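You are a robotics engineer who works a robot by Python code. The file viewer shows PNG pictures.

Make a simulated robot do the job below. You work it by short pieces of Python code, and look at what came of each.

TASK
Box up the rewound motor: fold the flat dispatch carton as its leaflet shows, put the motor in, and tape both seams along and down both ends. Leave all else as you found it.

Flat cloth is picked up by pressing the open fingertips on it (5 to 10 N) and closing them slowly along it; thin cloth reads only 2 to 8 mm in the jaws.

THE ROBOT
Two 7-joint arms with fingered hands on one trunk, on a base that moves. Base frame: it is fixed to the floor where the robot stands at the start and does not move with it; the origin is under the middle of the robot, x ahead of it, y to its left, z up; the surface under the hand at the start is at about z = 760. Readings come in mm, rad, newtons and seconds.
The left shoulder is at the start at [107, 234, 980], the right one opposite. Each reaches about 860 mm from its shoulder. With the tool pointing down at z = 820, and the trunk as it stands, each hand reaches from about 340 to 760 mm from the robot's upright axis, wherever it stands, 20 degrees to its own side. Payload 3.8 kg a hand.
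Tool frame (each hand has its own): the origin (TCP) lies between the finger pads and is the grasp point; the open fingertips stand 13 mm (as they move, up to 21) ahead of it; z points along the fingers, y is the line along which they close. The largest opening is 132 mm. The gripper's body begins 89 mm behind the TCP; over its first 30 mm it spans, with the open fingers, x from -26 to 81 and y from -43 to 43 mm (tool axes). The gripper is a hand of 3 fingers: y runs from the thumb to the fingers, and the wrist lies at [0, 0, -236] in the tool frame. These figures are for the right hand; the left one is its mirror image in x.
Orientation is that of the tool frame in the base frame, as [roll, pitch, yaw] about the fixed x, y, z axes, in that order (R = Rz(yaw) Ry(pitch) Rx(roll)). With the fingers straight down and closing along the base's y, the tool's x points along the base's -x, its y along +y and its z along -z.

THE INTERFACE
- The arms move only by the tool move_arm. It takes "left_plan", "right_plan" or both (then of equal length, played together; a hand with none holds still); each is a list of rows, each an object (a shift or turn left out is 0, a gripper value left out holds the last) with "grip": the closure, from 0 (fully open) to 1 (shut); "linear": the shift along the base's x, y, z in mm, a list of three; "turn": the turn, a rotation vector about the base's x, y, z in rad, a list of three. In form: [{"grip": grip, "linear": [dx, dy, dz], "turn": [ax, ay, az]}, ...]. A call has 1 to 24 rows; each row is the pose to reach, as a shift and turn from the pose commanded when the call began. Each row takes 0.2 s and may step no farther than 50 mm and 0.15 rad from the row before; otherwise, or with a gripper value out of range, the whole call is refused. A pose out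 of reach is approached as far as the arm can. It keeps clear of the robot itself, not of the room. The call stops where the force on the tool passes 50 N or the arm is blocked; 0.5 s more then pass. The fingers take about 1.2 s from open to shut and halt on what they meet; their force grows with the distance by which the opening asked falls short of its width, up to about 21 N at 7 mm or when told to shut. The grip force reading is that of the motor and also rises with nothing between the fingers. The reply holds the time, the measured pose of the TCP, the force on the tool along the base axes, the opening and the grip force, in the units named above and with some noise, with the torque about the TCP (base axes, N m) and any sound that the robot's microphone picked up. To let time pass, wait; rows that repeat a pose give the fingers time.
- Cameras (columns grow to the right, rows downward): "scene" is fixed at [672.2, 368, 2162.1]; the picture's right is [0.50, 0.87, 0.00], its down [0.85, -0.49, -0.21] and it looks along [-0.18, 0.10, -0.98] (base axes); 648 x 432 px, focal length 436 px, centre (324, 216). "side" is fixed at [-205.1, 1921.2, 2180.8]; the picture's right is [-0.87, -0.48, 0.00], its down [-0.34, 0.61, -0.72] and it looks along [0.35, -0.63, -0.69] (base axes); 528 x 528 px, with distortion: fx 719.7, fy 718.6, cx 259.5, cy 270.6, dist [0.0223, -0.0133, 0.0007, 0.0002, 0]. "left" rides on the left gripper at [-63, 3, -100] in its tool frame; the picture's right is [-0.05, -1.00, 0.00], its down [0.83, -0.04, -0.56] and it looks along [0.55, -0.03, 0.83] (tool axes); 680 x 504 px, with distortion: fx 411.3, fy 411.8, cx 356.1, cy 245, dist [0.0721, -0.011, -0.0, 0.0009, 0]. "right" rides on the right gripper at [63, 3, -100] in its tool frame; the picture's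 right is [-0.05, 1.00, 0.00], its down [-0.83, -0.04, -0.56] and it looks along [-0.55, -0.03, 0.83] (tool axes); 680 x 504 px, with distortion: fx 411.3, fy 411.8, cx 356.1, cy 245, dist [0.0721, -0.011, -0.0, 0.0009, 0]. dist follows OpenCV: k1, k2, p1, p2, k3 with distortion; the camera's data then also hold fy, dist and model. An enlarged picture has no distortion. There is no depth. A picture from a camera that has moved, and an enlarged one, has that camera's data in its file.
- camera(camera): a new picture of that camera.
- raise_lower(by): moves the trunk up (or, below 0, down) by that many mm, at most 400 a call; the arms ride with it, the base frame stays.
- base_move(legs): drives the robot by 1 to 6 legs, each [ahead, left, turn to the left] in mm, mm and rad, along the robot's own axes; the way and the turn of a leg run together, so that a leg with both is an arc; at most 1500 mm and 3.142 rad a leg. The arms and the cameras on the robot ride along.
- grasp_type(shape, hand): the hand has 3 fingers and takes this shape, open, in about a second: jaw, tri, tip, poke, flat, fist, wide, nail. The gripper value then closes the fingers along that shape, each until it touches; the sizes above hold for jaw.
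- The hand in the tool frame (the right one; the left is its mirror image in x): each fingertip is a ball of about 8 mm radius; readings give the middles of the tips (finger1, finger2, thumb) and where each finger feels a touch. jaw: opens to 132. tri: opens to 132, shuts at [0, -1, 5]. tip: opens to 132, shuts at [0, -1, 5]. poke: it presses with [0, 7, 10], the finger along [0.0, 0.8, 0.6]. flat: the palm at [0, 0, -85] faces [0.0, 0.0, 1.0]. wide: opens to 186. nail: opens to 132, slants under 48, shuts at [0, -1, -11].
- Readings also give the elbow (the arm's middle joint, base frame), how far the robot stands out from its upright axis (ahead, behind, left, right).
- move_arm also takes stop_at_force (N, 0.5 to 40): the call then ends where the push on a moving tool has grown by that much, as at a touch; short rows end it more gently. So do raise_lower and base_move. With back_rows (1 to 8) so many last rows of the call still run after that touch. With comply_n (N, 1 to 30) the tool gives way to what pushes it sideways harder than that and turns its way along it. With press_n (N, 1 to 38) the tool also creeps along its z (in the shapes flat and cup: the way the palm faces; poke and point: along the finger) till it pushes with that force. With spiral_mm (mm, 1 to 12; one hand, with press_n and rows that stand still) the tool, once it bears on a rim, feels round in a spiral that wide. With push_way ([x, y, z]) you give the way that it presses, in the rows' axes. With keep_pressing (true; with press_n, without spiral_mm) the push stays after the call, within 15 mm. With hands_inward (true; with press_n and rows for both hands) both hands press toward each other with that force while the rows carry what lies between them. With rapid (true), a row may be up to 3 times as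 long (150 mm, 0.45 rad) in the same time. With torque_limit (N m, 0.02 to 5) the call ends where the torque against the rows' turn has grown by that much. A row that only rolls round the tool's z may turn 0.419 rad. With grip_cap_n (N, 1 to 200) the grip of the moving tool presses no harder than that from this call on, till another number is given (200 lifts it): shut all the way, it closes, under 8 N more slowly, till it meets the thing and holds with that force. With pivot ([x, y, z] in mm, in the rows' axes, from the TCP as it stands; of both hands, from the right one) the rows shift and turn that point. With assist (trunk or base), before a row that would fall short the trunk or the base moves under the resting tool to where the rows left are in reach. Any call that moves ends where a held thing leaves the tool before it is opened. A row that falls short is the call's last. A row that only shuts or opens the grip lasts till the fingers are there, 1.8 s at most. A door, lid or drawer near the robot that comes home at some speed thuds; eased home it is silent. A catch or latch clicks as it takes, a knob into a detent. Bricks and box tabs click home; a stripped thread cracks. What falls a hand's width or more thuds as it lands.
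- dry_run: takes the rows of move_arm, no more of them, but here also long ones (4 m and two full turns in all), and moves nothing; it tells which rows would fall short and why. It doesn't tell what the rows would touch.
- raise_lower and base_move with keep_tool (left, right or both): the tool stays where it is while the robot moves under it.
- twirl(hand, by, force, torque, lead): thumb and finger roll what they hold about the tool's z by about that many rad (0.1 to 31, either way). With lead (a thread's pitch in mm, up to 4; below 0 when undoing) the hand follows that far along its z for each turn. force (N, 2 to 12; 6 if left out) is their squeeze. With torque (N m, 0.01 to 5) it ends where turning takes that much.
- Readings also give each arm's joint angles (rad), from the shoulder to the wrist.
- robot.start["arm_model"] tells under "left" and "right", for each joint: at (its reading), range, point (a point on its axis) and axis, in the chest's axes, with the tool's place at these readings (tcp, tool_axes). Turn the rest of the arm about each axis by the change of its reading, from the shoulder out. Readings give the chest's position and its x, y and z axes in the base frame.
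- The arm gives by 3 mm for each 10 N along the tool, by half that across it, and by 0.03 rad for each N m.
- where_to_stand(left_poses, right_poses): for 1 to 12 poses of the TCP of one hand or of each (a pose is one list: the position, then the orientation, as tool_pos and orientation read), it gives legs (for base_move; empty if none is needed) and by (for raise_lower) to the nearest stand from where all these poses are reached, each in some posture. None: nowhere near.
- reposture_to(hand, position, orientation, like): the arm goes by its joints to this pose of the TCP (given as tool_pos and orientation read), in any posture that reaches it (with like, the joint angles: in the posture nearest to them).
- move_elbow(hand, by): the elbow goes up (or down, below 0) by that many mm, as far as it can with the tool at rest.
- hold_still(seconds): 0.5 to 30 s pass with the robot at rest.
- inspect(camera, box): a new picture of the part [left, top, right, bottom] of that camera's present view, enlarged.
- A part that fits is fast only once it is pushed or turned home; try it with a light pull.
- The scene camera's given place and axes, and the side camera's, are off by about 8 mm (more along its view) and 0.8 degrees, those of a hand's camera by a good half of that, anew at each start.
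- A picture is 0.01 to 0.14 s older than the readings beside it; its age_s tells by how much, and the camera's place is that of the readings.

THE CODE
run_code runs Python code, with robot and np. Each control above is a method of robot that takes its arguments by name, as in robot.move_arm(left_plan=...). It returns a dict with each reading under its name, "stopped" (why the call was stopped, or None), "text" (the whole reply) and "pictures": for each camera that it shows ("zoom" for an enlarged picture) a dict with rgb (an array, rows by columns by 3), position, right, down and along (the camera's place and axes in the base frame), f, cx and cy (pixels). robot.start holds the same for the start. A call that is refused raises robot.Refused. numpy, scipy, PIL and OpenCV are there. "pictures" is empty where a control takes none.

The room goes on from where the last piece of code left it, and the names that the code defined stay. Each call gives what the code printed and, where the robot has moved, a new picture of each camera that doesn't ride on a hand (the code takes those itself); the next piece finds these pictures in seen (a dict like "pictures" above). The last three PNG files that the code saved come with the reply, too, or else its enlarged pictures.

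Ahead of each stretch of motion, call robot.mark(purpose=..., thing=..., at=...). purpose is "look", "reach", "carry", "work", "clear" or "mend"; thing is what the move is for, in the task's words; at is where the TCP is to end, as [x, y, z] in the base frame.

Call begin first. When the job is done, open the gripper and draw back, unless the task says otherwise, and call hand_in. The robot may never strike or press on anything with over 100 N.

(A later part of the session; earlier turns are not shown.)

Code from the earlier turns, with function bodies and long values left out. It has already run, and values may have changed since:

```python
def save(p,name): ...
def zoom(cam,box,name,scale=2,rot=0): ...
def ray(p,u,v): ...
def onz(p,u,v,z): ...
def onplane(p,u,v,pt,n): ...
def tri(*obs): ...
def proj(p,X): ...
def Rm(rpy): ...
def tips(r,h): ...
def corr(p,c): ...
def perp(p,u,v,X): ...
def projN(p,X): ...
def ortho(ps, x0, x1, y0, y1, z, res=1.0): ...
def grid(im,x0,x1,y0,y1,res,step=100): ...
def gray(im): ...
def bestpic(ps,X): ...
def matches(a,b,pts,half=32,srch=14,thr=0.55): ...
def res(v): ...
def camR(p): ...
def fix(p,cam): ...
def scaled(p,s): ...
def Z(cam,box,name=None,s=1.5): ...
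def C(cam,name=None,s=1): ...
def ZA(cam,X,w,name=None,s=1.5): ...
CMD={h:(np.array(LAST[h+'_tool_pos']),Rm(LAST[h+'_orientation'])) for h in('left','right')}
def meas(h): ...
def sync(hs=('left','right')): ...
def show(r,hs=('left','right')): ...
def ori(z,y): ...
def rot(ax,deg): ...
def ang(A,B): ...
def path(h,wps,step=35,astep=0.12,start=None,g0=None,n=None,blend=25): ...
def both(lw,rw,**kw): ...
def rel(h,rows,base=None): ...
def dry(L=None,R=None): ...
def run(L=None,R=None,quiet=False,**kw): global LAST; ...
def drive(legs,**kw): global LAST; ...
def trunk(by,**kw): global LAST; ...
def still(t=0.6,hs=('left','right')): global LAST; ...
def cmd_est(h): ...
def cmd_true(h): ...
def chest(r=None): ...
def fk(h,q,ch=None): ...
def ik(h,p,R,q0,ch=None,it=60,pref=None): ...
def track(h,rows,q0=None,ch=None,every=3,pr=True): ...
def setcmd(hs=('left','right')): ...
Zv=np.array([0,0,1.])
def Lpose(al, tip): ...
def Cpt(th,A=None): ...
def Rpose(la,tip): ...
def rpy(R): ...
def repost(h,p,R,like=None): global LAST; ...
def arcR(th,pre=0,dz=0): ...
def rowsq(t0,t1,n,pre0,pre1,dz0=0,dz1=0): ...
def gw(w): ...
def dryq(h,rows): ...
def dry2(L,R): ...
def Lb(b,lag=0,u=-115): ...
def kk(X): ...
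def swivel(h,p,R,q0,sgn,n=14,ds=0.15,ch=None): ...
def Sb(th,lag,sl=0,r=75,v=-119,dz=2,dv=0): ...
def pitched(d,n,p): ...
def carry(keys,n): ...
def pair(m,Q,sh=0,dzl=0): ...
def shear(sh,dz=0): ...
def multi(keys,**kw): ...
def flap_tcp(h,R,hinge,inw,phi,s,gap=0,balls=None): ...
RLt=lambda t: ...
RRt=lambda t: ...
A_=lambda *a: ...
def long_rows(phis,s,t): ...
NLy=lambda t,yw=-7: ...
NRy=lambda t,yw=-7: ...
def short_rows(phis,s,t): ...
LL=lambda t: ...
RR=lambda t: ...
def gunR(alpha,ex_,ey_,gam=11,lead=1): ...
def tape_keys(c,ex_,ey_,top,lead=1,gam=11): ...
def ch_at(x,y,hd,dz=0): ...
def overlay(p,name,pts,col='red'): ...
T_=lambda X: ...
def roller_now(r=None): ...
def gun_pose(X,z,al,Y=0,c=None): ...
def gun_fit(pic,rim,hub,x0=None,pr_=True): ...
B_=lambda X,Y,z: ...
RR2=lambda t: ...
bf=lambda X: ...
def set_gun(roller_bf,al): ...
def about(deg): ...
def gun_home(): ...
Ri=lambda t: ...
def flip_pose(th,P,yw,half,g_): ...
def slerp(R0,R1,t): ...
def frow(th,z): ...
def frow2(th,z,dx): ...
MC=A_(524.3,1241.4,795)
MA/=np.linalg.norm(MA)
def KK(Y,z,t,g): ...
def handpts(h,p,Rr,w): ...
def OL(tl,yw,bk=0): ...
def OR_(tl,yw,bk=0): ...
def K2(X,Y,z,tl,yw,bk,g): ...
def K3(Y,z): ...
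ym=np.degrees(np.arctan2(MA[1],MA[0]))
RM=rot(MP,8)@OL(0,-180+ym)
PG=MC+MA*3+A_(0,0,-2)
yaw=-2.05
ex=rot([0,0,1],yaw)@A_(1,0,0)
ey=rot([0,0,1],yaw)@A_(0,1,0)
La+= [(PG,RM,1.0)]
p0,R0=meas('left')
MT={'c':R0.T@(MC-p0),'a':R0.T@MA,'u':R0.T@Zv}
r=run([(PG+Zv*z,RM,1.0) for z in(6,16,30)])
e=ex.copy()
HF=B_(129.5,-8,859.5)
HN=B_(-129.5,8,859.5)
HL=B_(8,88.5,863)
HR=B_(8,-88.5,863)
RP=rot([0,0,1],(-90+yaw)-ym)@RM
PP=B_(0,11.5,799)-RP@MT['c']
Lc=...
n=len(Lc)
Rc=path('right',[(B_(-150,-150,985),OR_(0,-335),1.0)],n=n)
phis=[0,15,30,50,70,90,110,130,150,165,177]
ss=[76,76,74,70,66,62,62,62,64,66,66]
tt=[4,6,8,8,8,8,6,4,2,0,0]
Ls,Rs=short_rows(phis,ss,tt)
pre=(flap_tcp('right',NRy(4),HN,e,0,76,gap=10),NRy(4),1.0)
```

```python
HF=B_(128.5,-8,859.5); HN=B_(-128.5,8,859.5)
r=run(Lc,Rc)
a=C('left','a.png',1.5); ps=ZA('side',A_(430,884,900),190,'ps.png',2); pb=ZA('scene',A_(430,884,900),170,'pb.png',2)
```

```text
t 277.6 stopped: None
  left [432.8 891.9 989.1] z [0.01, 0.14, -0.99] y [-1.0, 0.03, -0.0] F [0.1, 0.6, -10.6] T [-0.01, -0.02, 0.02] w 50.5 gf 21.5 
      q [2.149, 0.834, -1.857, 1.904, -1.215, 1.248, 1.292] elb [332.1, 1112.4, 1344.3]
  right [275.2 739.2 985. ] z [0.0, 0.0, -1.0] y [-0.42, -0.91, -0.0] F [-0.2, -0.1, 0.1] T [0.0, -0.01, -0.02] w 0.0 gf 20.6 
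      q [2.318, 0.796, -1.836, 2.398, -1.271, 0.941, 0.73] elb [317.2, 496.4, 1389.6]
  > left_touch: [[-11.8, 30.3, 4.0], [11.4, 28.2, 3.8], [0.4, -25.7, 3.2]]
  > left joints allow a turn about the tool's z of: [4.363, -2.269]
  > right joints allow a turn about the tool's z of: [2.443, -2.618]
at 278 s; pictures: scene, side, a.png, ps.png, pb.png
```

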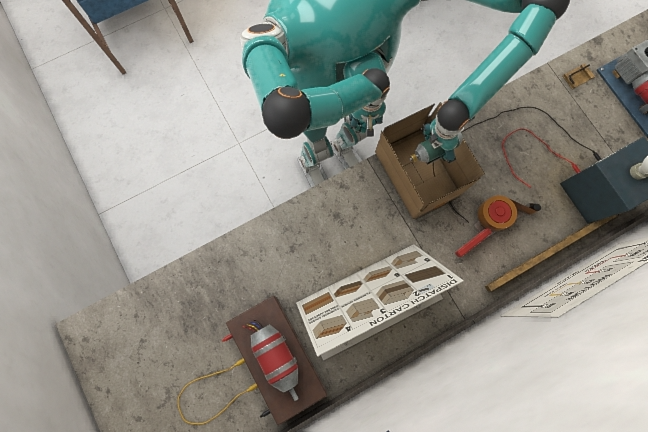

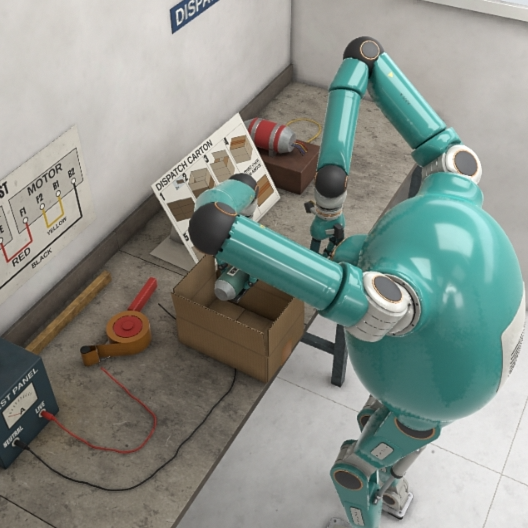

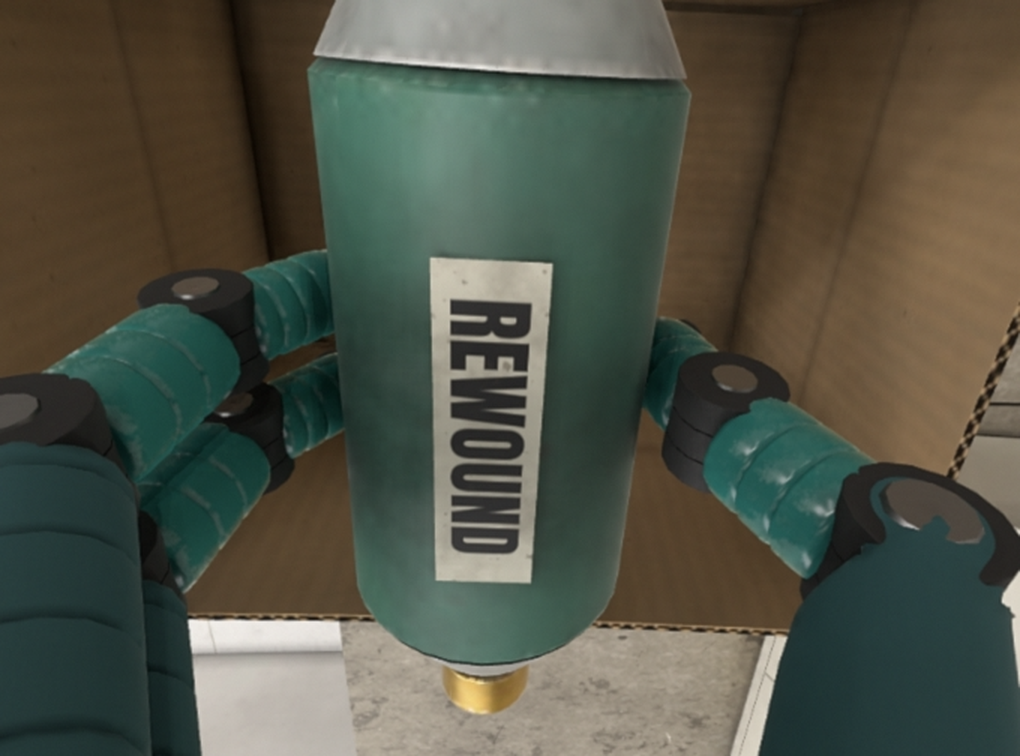

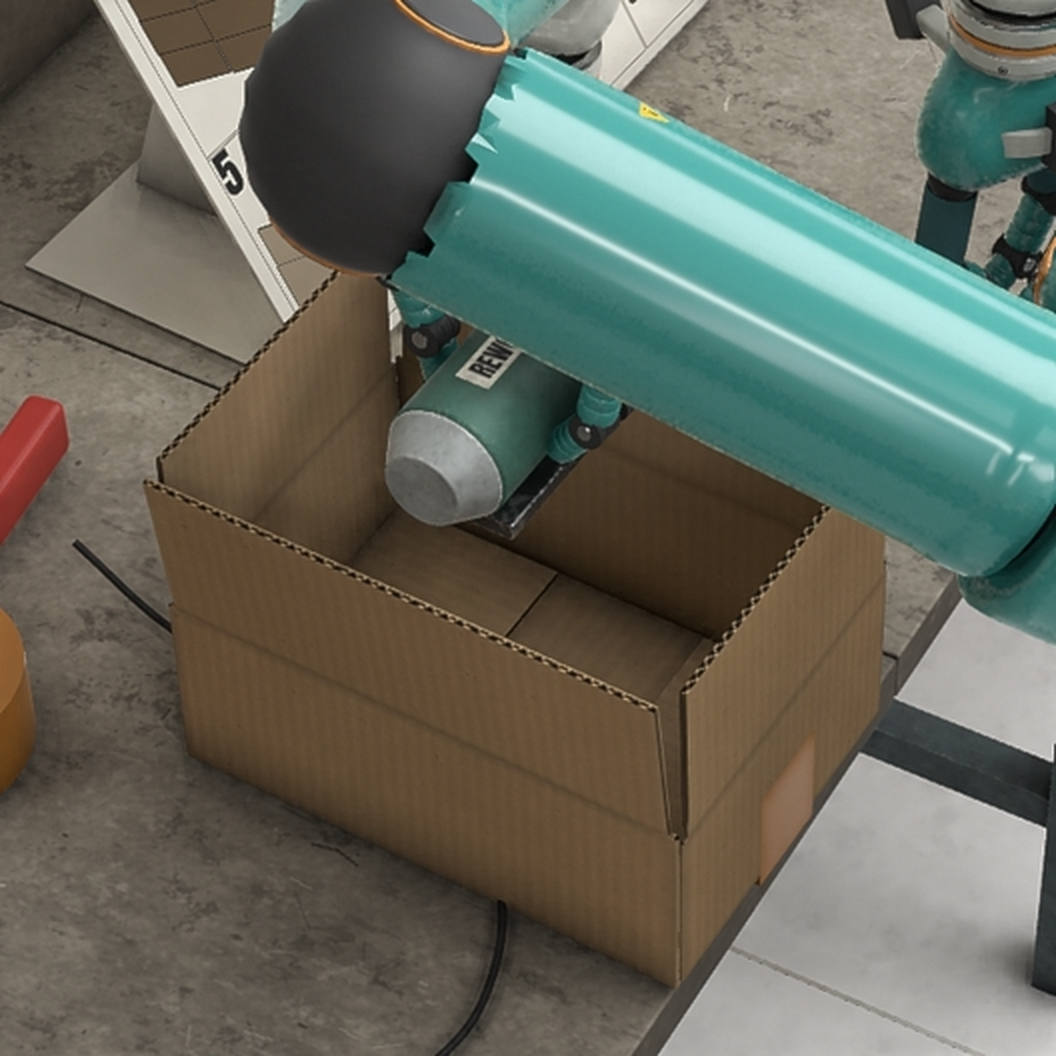

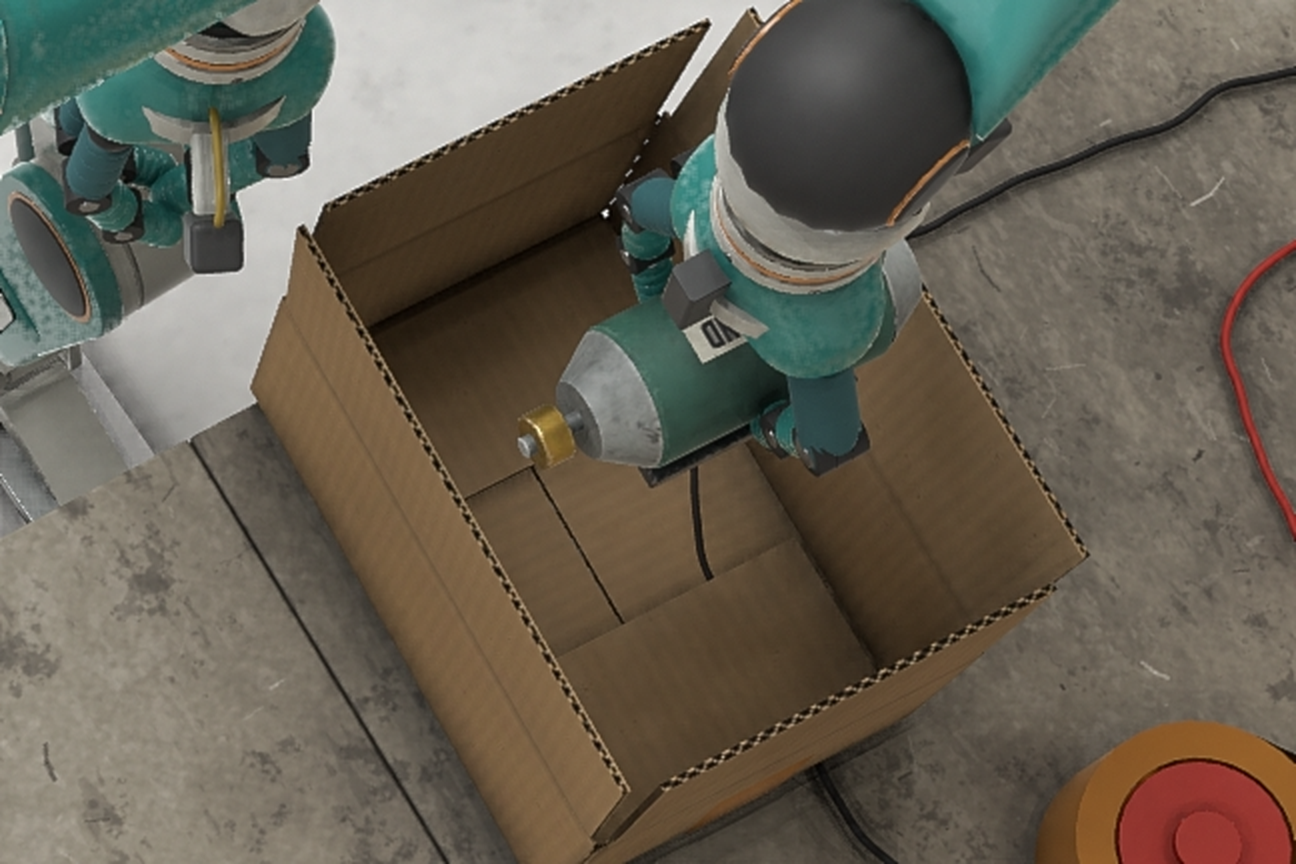

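```python
p1,R1=meas('left'); zc=(p1+R1@MT['c'])[2]
e1=bf(onz(pb,525,447,zc)); e2=bf(onz(ps,423,486,zc)); print(zc,e1,e2)
if abs(e1[1])<83 and abs(e2[1])<83:
    dy=-(e1[1]+e2[1])/2; PP=PP+ey*np.clip(dy,-3,3); print('shift',dy)
    r=run(path('left',[(PP+Zv*14,RP,1)],step=26),quiet=True); show(r,['left'])
    if not r['stopped'] and abs(r['left_force'][2]+10.6)<2.5 and abs(r['left_force'][1])<2.5:
        r=run([(PP+Zv*z,RP,1) for z in(10,6,3,0,-2,-4)],stop_at_force=8)
    a=C('left','a.png',1.5); pb=ZA('scene',A_(430,884,900),170,'pb.png',2)
```

```text
992.101475950652 [  0.4 -81.5 992.1] [  1.6  74.4 992.1]
shift 3.549999999999997
t 279.5 stopped: None
  left [430.8 895.6 810.6] z [0.01, 0.14, -0.99] y [-1.0, 0.03, -0.0] F [-0.5, -0.8, -10.7] T [-0.01, 0.03, 0.01] w 50.5 gf 21.2 
      q [1.89, 0.637, -2.04, 1.82, -1.524, 0.974, 1.452] elb [379.8, 1081.5, 1241.7]
  > left_touch: [[-11.2, 30.0, 4.1], [11.1, 28.9, 4.0], [-0.3, -25.8, 2.6]]
  > left joints allow a turn about the tool's z of: [4.363, -1.571]
t 281.4 stopped: stopped in row 6 (left hand): the force on the tool changed by as much as was asked; the commanded pose now lies on the row's line, as far along as the tool got
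  left [431.  894.  795.3] z [0.0, 0.14, -0.99] y [-1.0, 0.03, 0.0] F [-1.5, -0.6, -7.4] T [-0.02, 0.01, -0.01] w 50.5 gf 21.2 
      q [1.862, 0.621, -2.047, 1.798, -1.545, 0.962, 1.456] elb [381.2, 1079.3, 1231.9]
  > left_touch: [[-12.0, 29.4, 3.8], [11.3, 29.3, 3.4], [0.1, -26.3, 2.6]]
  > left joints allow a turn about the tool's z of: [4.363, -1.571]
  > stopped in row 6 (left hand): the force on the tool changed by as much as was asked; the commanded pose now lies on the row's line, as far along as the tool got
at 281 s; pictures: scene, side, a.png, pb.png
```

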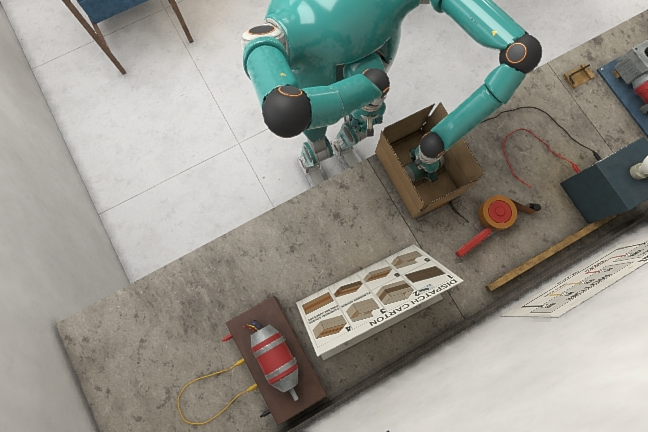

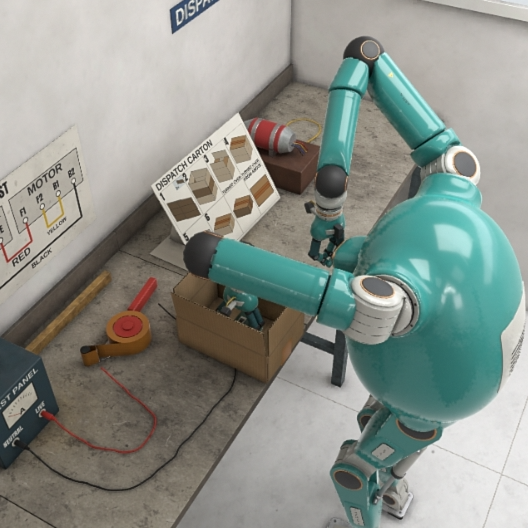

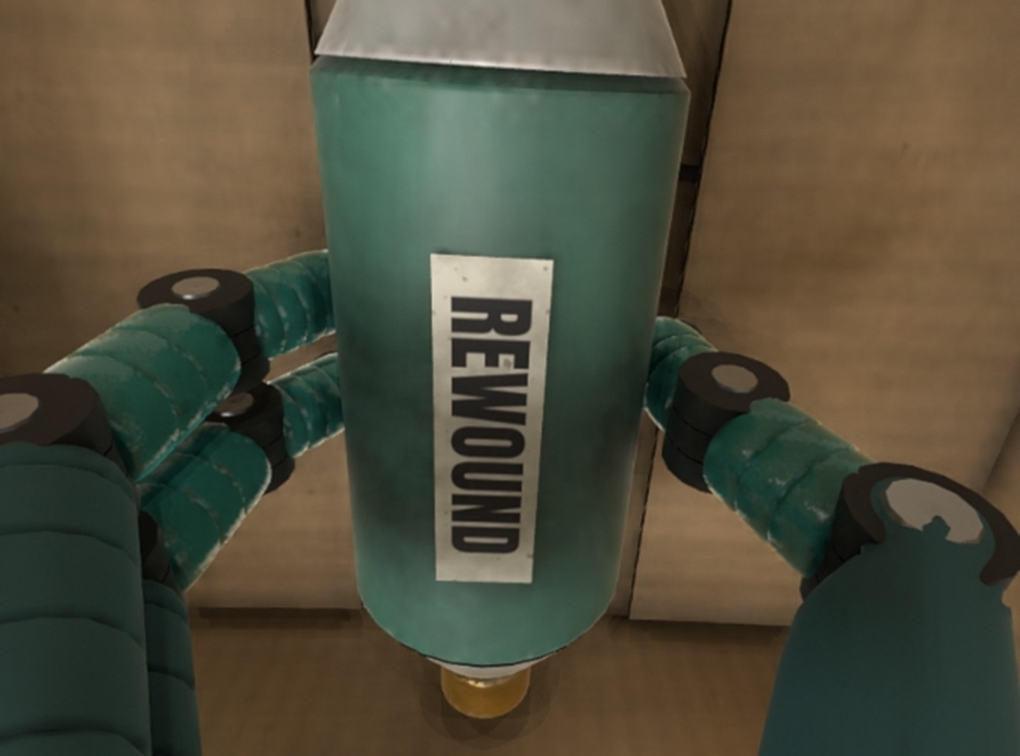

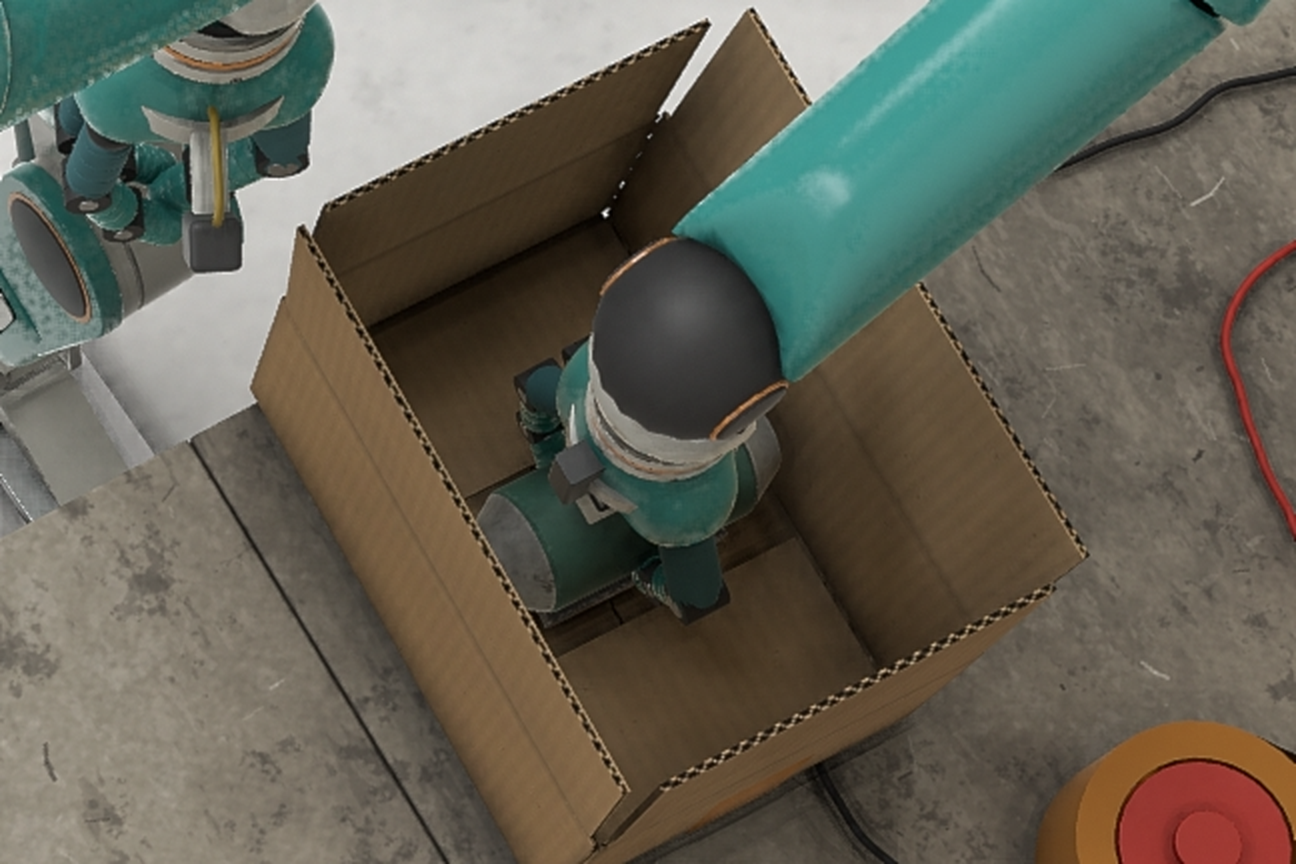

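```python
setcmd(['left']); p0=CMD['left'][0].copy()
robot.mark(purpose='clear',thing='rewound motor',at=(p0+Zv*70).round().tolist())
r=run([(p0,RP,gw(82)),(p0+Zv*20,RP,gw(82)),(p0+Zv*48+A_(0,-3,0),RP,gw(82)),(p0+Zv*78+A_(0,-6,0),RP,gw(70))],quiet=True); show(r,['left'])
a=C('left','a.png',1.5)
preL=flap_tcp('left',NLy(4),HF,-e,0,76,gap=9); preR=flap_tcp('right',NRy(4),HN,e,0,76,gap=9)
keys=[((B_(10,0,945),slerp(RP,NLy(4),0.35),gw(30)),(B_(-160,-95,985),slerp(CMD['right'][1],NRy(4),0.4),1)),
      ((B_(70,-4,985),slerp(RP,NLy(4),0.7),1),(B_(-163,-35,985),slerp(CMD['right'][1],NRy(4),0.75),1)),
      ((B_(152,-8,980),NLy(4),1),(B_(-163,2,975),NRy(4),1)),
      ((preL,NLy(4),1),(preR,NRy(4),1))]
L,R=multi(keys,astep=0.14); print(len(L),dry2(L,R),preL,preR)
```

```text
t 283.2 stopped: None
  left [430.9 889.8 873.5] z [0.01, 0.15, -0.99] y [-1.0, 0.04, -0.0] F [0.1, 0.0, -0.2] T [0.0, -0.03, 0.01] w 68.7 gf 0.1 
      q [1.991, 0.705, -1.967, 1.883, -1.424, 1.073, 1.41] elb [371.5, 1091.0, 1279.8]
  > left joints allow a turn about the tool's z of: [4.363, -1.92]
14 ["right hand would fall short: row 7, 8, 9, 10, 11, 12, 13, 14 (row 7: the arm would meet the robot's body; short by 12.0 mm and 0.017 rad; another posture of the arm reaches the last pose; with assist "] [589.  870.3 935.5] [271.6 897.7 935.5]
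at 283 s; pictures: scene, side, a.png
```

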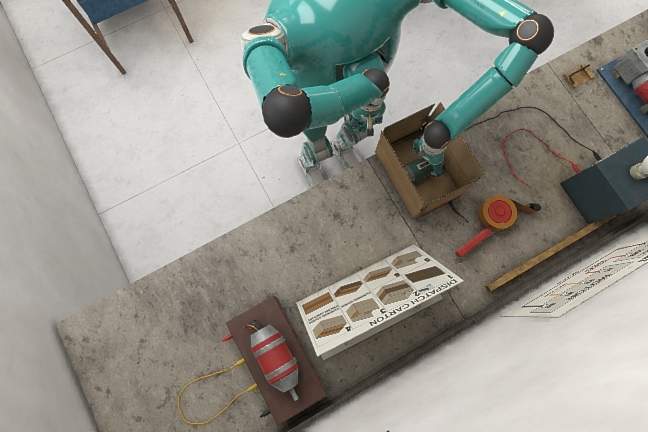

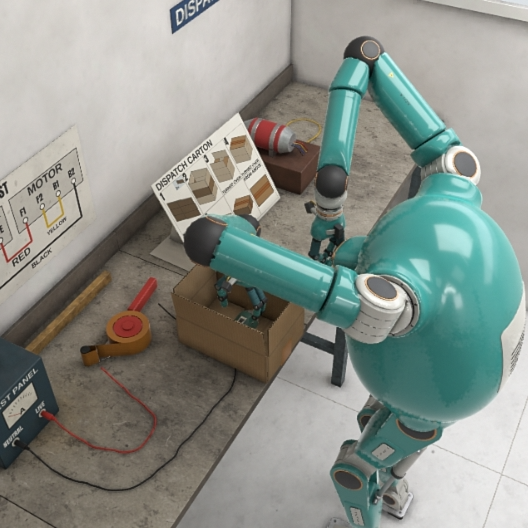

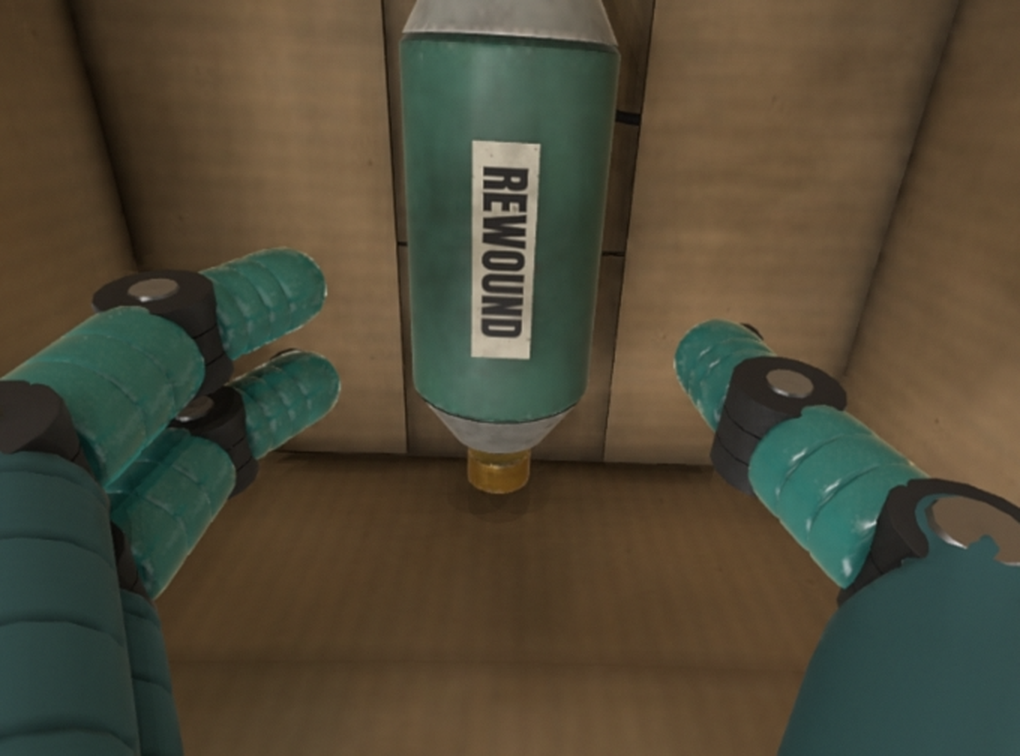

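```python
preR=flap_tcp('right',NRy(0),HN,e,0,76,gap=8)
keys=[((B_(10,0,945),slerp(RP,NLy(4),0.35),gw(30)),(B_(-135,-95,988),slerp(CMD['right'][1],NRy(0),0.4),1)),
      ((B_(70,-4,985),slerp(RP,NLy(4),0.7),1),(B_(-138,-30,985),slerp(CMD['right'][1],NRy(0),0.75),1)),
      ((B_(152,-8,980),NLy(4),1),(B_(-158,8,976),NRy(0),1)),
      ((preL,NLy(4),1),(preR,NRy(0),1))]
L,R=multi(keys,astep=0.14); print(len(L),dry2(L,R))
phis=[0,8,17,28,40,52,64,76,88,100,112,124,136,147,157,165]
ss=np.interp(phis,[0,20,50,90,130,165],[76,76,70,62,62,66]); tt=np.interp(phis,[0,40,100,165],[0,8,8,0]); ttl=np.interp(phis,[0,40,100,165],[4,8,8,0])
Ls=short_rows(phis,ss,ttl)[0]; Rs=short_rows(phis,ss,tt)[1]
print(dry2(L[::2]+[L[-1]]+Ls,R[::2]+[R[-1]]+Rs))
if dry2(L,R)==['every row is in reach']:
    robot.mark(purpose='reach',thing='short top flaps of the dispatch carton',at=preL.round().tolist())
    r=run(L,R); a=C('left','a.png',1.5); b=C('right','b.png',1.5)
```

```text
14 ['every row is in reach']
['every row is in reach']
t 286.5 stopped: None
  left [590.1 871.5 936.8] z [-0.07, 0.01, -1.0] y [0.12, 0.99, 0.0] F [-0.4, 0.9, -0.2] T [0.02, 0.0, -0.03] w 0.0 gf 21.2 
      q [1.826, 0.576, -1.641, 1.066, -1.232, 1.405, -0.892] elb [385.6, 1060.5, 1227.3]
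  right [273.7 899.  936.9] z [0.0, 0.0, -1.0] y [-0.12, -0.99, -0.0] F [0.6, 0.4, 0.0] T [0.02, 0.05, 0.0] w 0.0 gf 20.7 
      q [2.271, 0.271, -1.735, 1.939, -1.236, 0.96, 0.511] elb [338.4, 654.7, 1335.7]
  > left joints allow a turn about the tool's z of: [2.094, -4.189]
  > right joints allow a turn about the tool's z of: [3.665, -3.491]
at 286 s; pictures: scene, side, a.png, b.png
```

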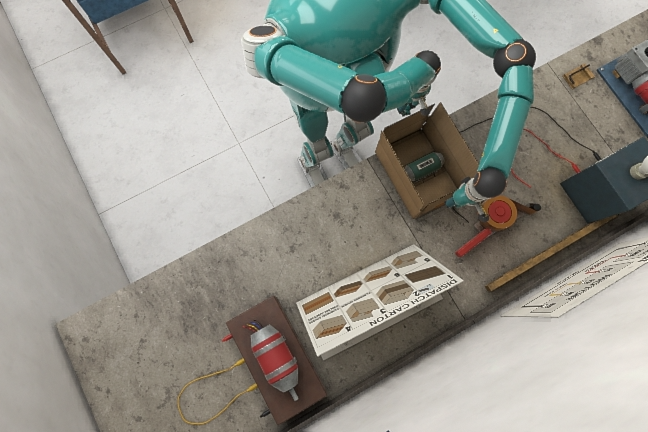

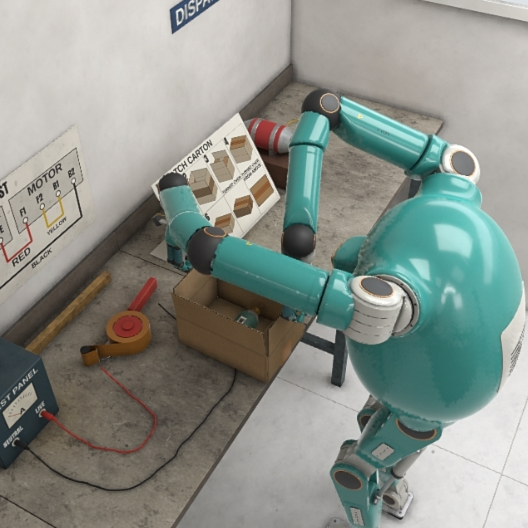

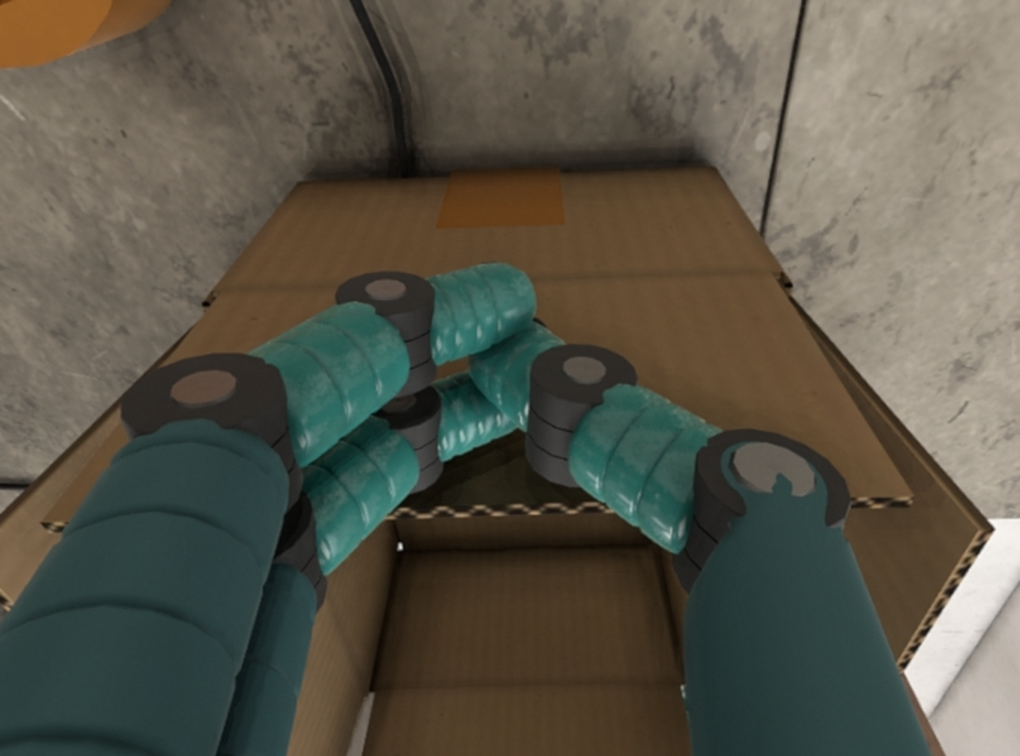

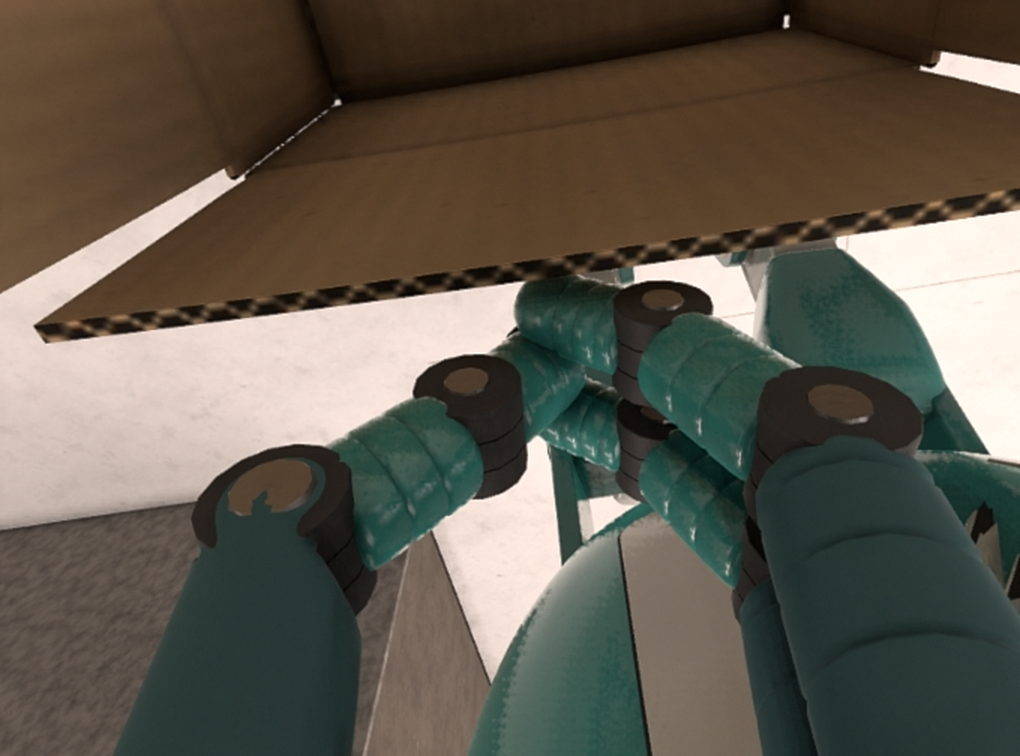

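```python
robot.mark(purpose='work',thing='short top flaps of the dispatch carton',at=Ls[-1][0].round().tolist())
r=run(Ls[:-1],Rs[:-1]); a=C('left','a.png',1.5); b=C('right','b.png',1.5); pb=ZA('scene',A_(430,884,860),170,'pb.png',2)
print(bf(meas('left')[0]),bf(meas('right')[0]))
```

```text
t 289.9 stopped: None
  left [509.9 873.4 808.7] z [-0.02, 0.0, -1.0] y [0.13, 0.99, -0.0] F [-1.6, -0.3, 2.0] T [-0.02, -0.01, -0.03] w 0.0 gf 20.8 
      q [1.698, 0.651, -1.791, 1.487, -1.456, 1.066, -0.562] elb [377.9, 1097.3, 1190.5]
  right [349.8 895.7 809.4] z [0.02, -0.0, -1.0] y [-0.13, -0.99, -0.0] F [2.6, 0.2, 1.0] T [0.01, 0.02, 0.0] w 0.0 gf 21.0 
      q [2.011, 0.148, -1.953, 1.653, -1.41, 0.857, 0.365] elb [367.6, 666.4, 1238.0]
  > left joints allow a turn about the tool's z of: [2.443, -4.014]
  > right joints allow a turn about the tool's z of: [4.014, -3.316]
[ 79.9  -7.7 808.7] [-80.9   8.8 809.4]
at 290 s; pictures: scene, side, a.png, b.png, pb.png
```

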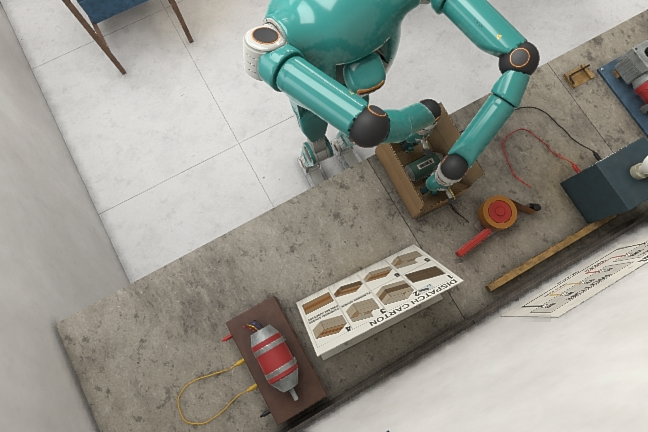

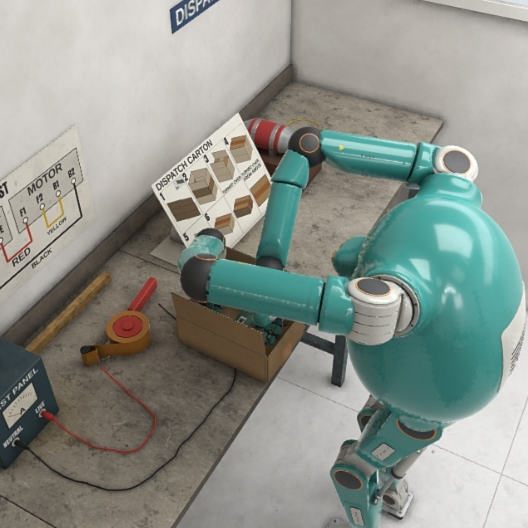

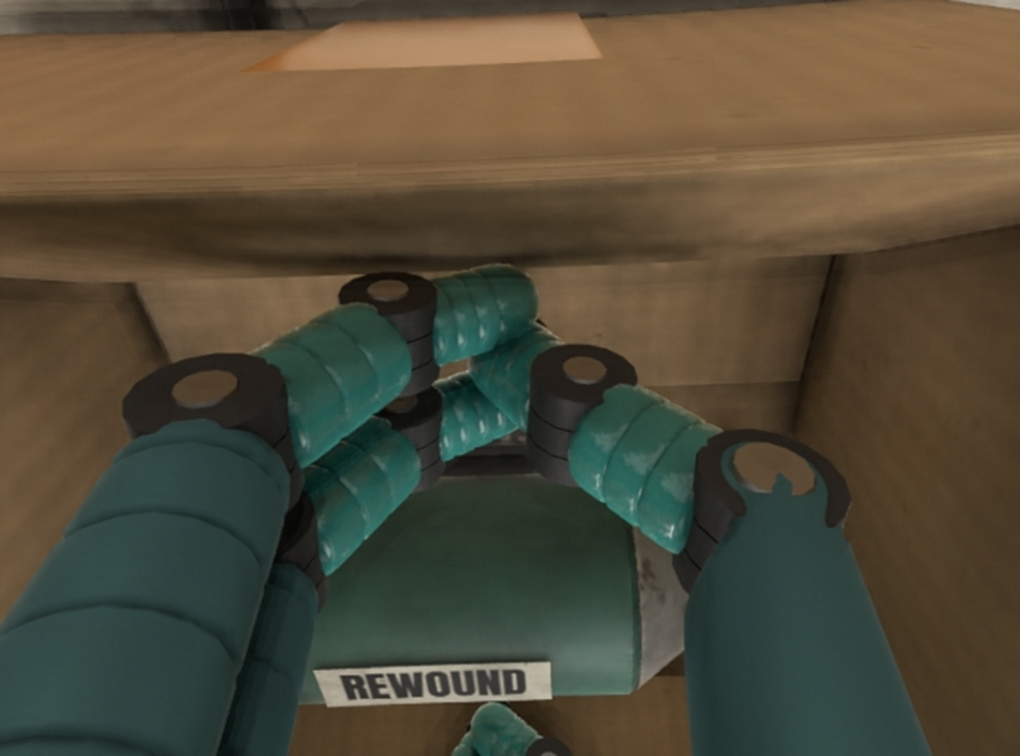

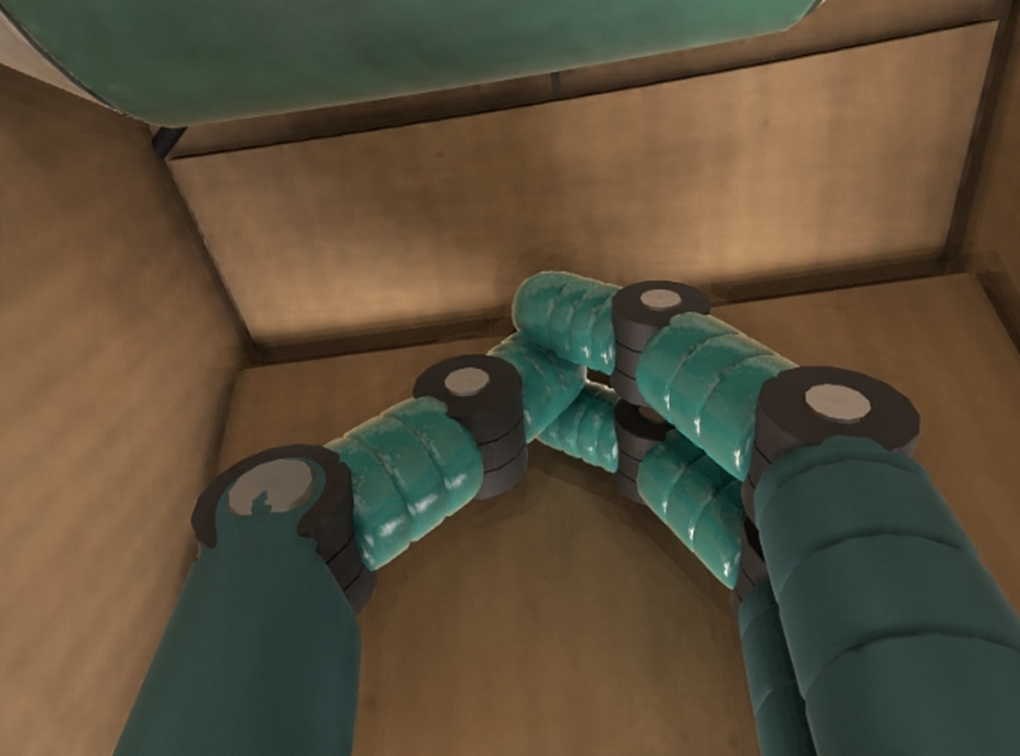

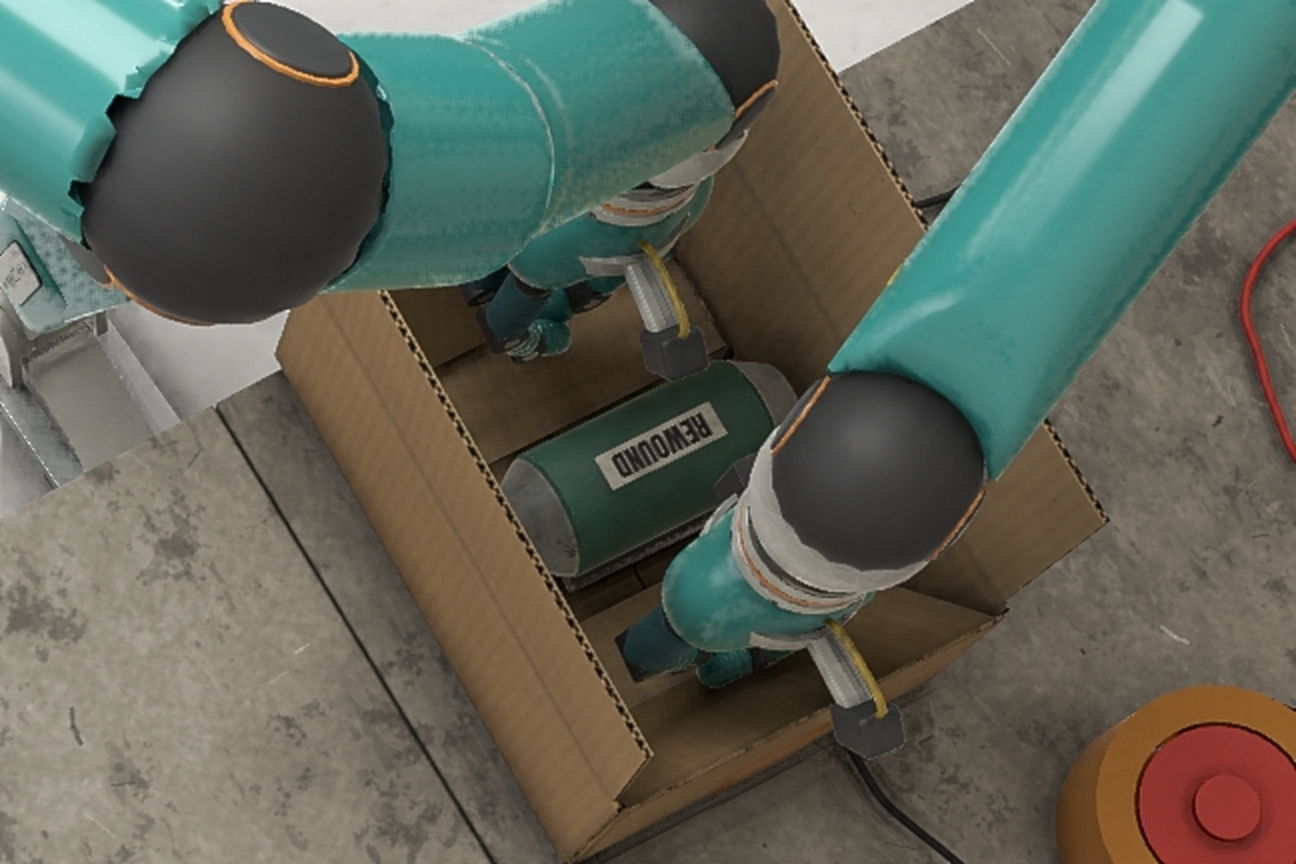

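```python
L2,R2=short_rows([164,170,174,177],[66,66,66,66],[0,0,0,0])
r=run(L2,R2,stop_at_force=10); b=C('right','b.png',1.5); a=C('left','a.png',1.5)
print(bf(meas('left')[0]),bf(meas('right')[0]),bf(L2[-1][0]))
```

```text
t 291.5 stopped: None
  left [532.2 872.  795.5] z [0.0, 0.0, -1.0] y [0.13, 0.99, 0.0] F [-3.0, -0.4, 2.1] T [0.01, -0.09, 0.01] w 0.0 gf 20.6 
      q [1.667, 0.606, -1.787, 1.375, -1.457, 1.058, -0.621] elb [381.0, 1090.7, 1176.1]
  right [330.5 895.4 795.9] z [0.0, 0.0, -1.0] y [-0.12, -0.99, -0.0] F [2.5, -0.1, 1.4] T [-0.04, 0.06, 0.02] w 0.0 gf 20.8 
      q [1.993, 0.12, -1.965, 1.674, -1.436, 0.833, 0.417] elb [366.3, 674.7, 1230.1]
  > left_touch: [[-19.4, 19.9, -9.3], -, -]
  > right_touch: [-, [-18.9, 20.1, -9.0], -]
  > left joints allow a turn about the tool's z of: [2.269, -3.665]
  > right joints allow a turn about the tool's z of: [4.014, -3.316]
[102.3  -8.3 795.5] [-100.1    7.8  795.9] [102.2  -8.  794.8]
at 292 s; pictures: scene, side, b.png, a.png
```

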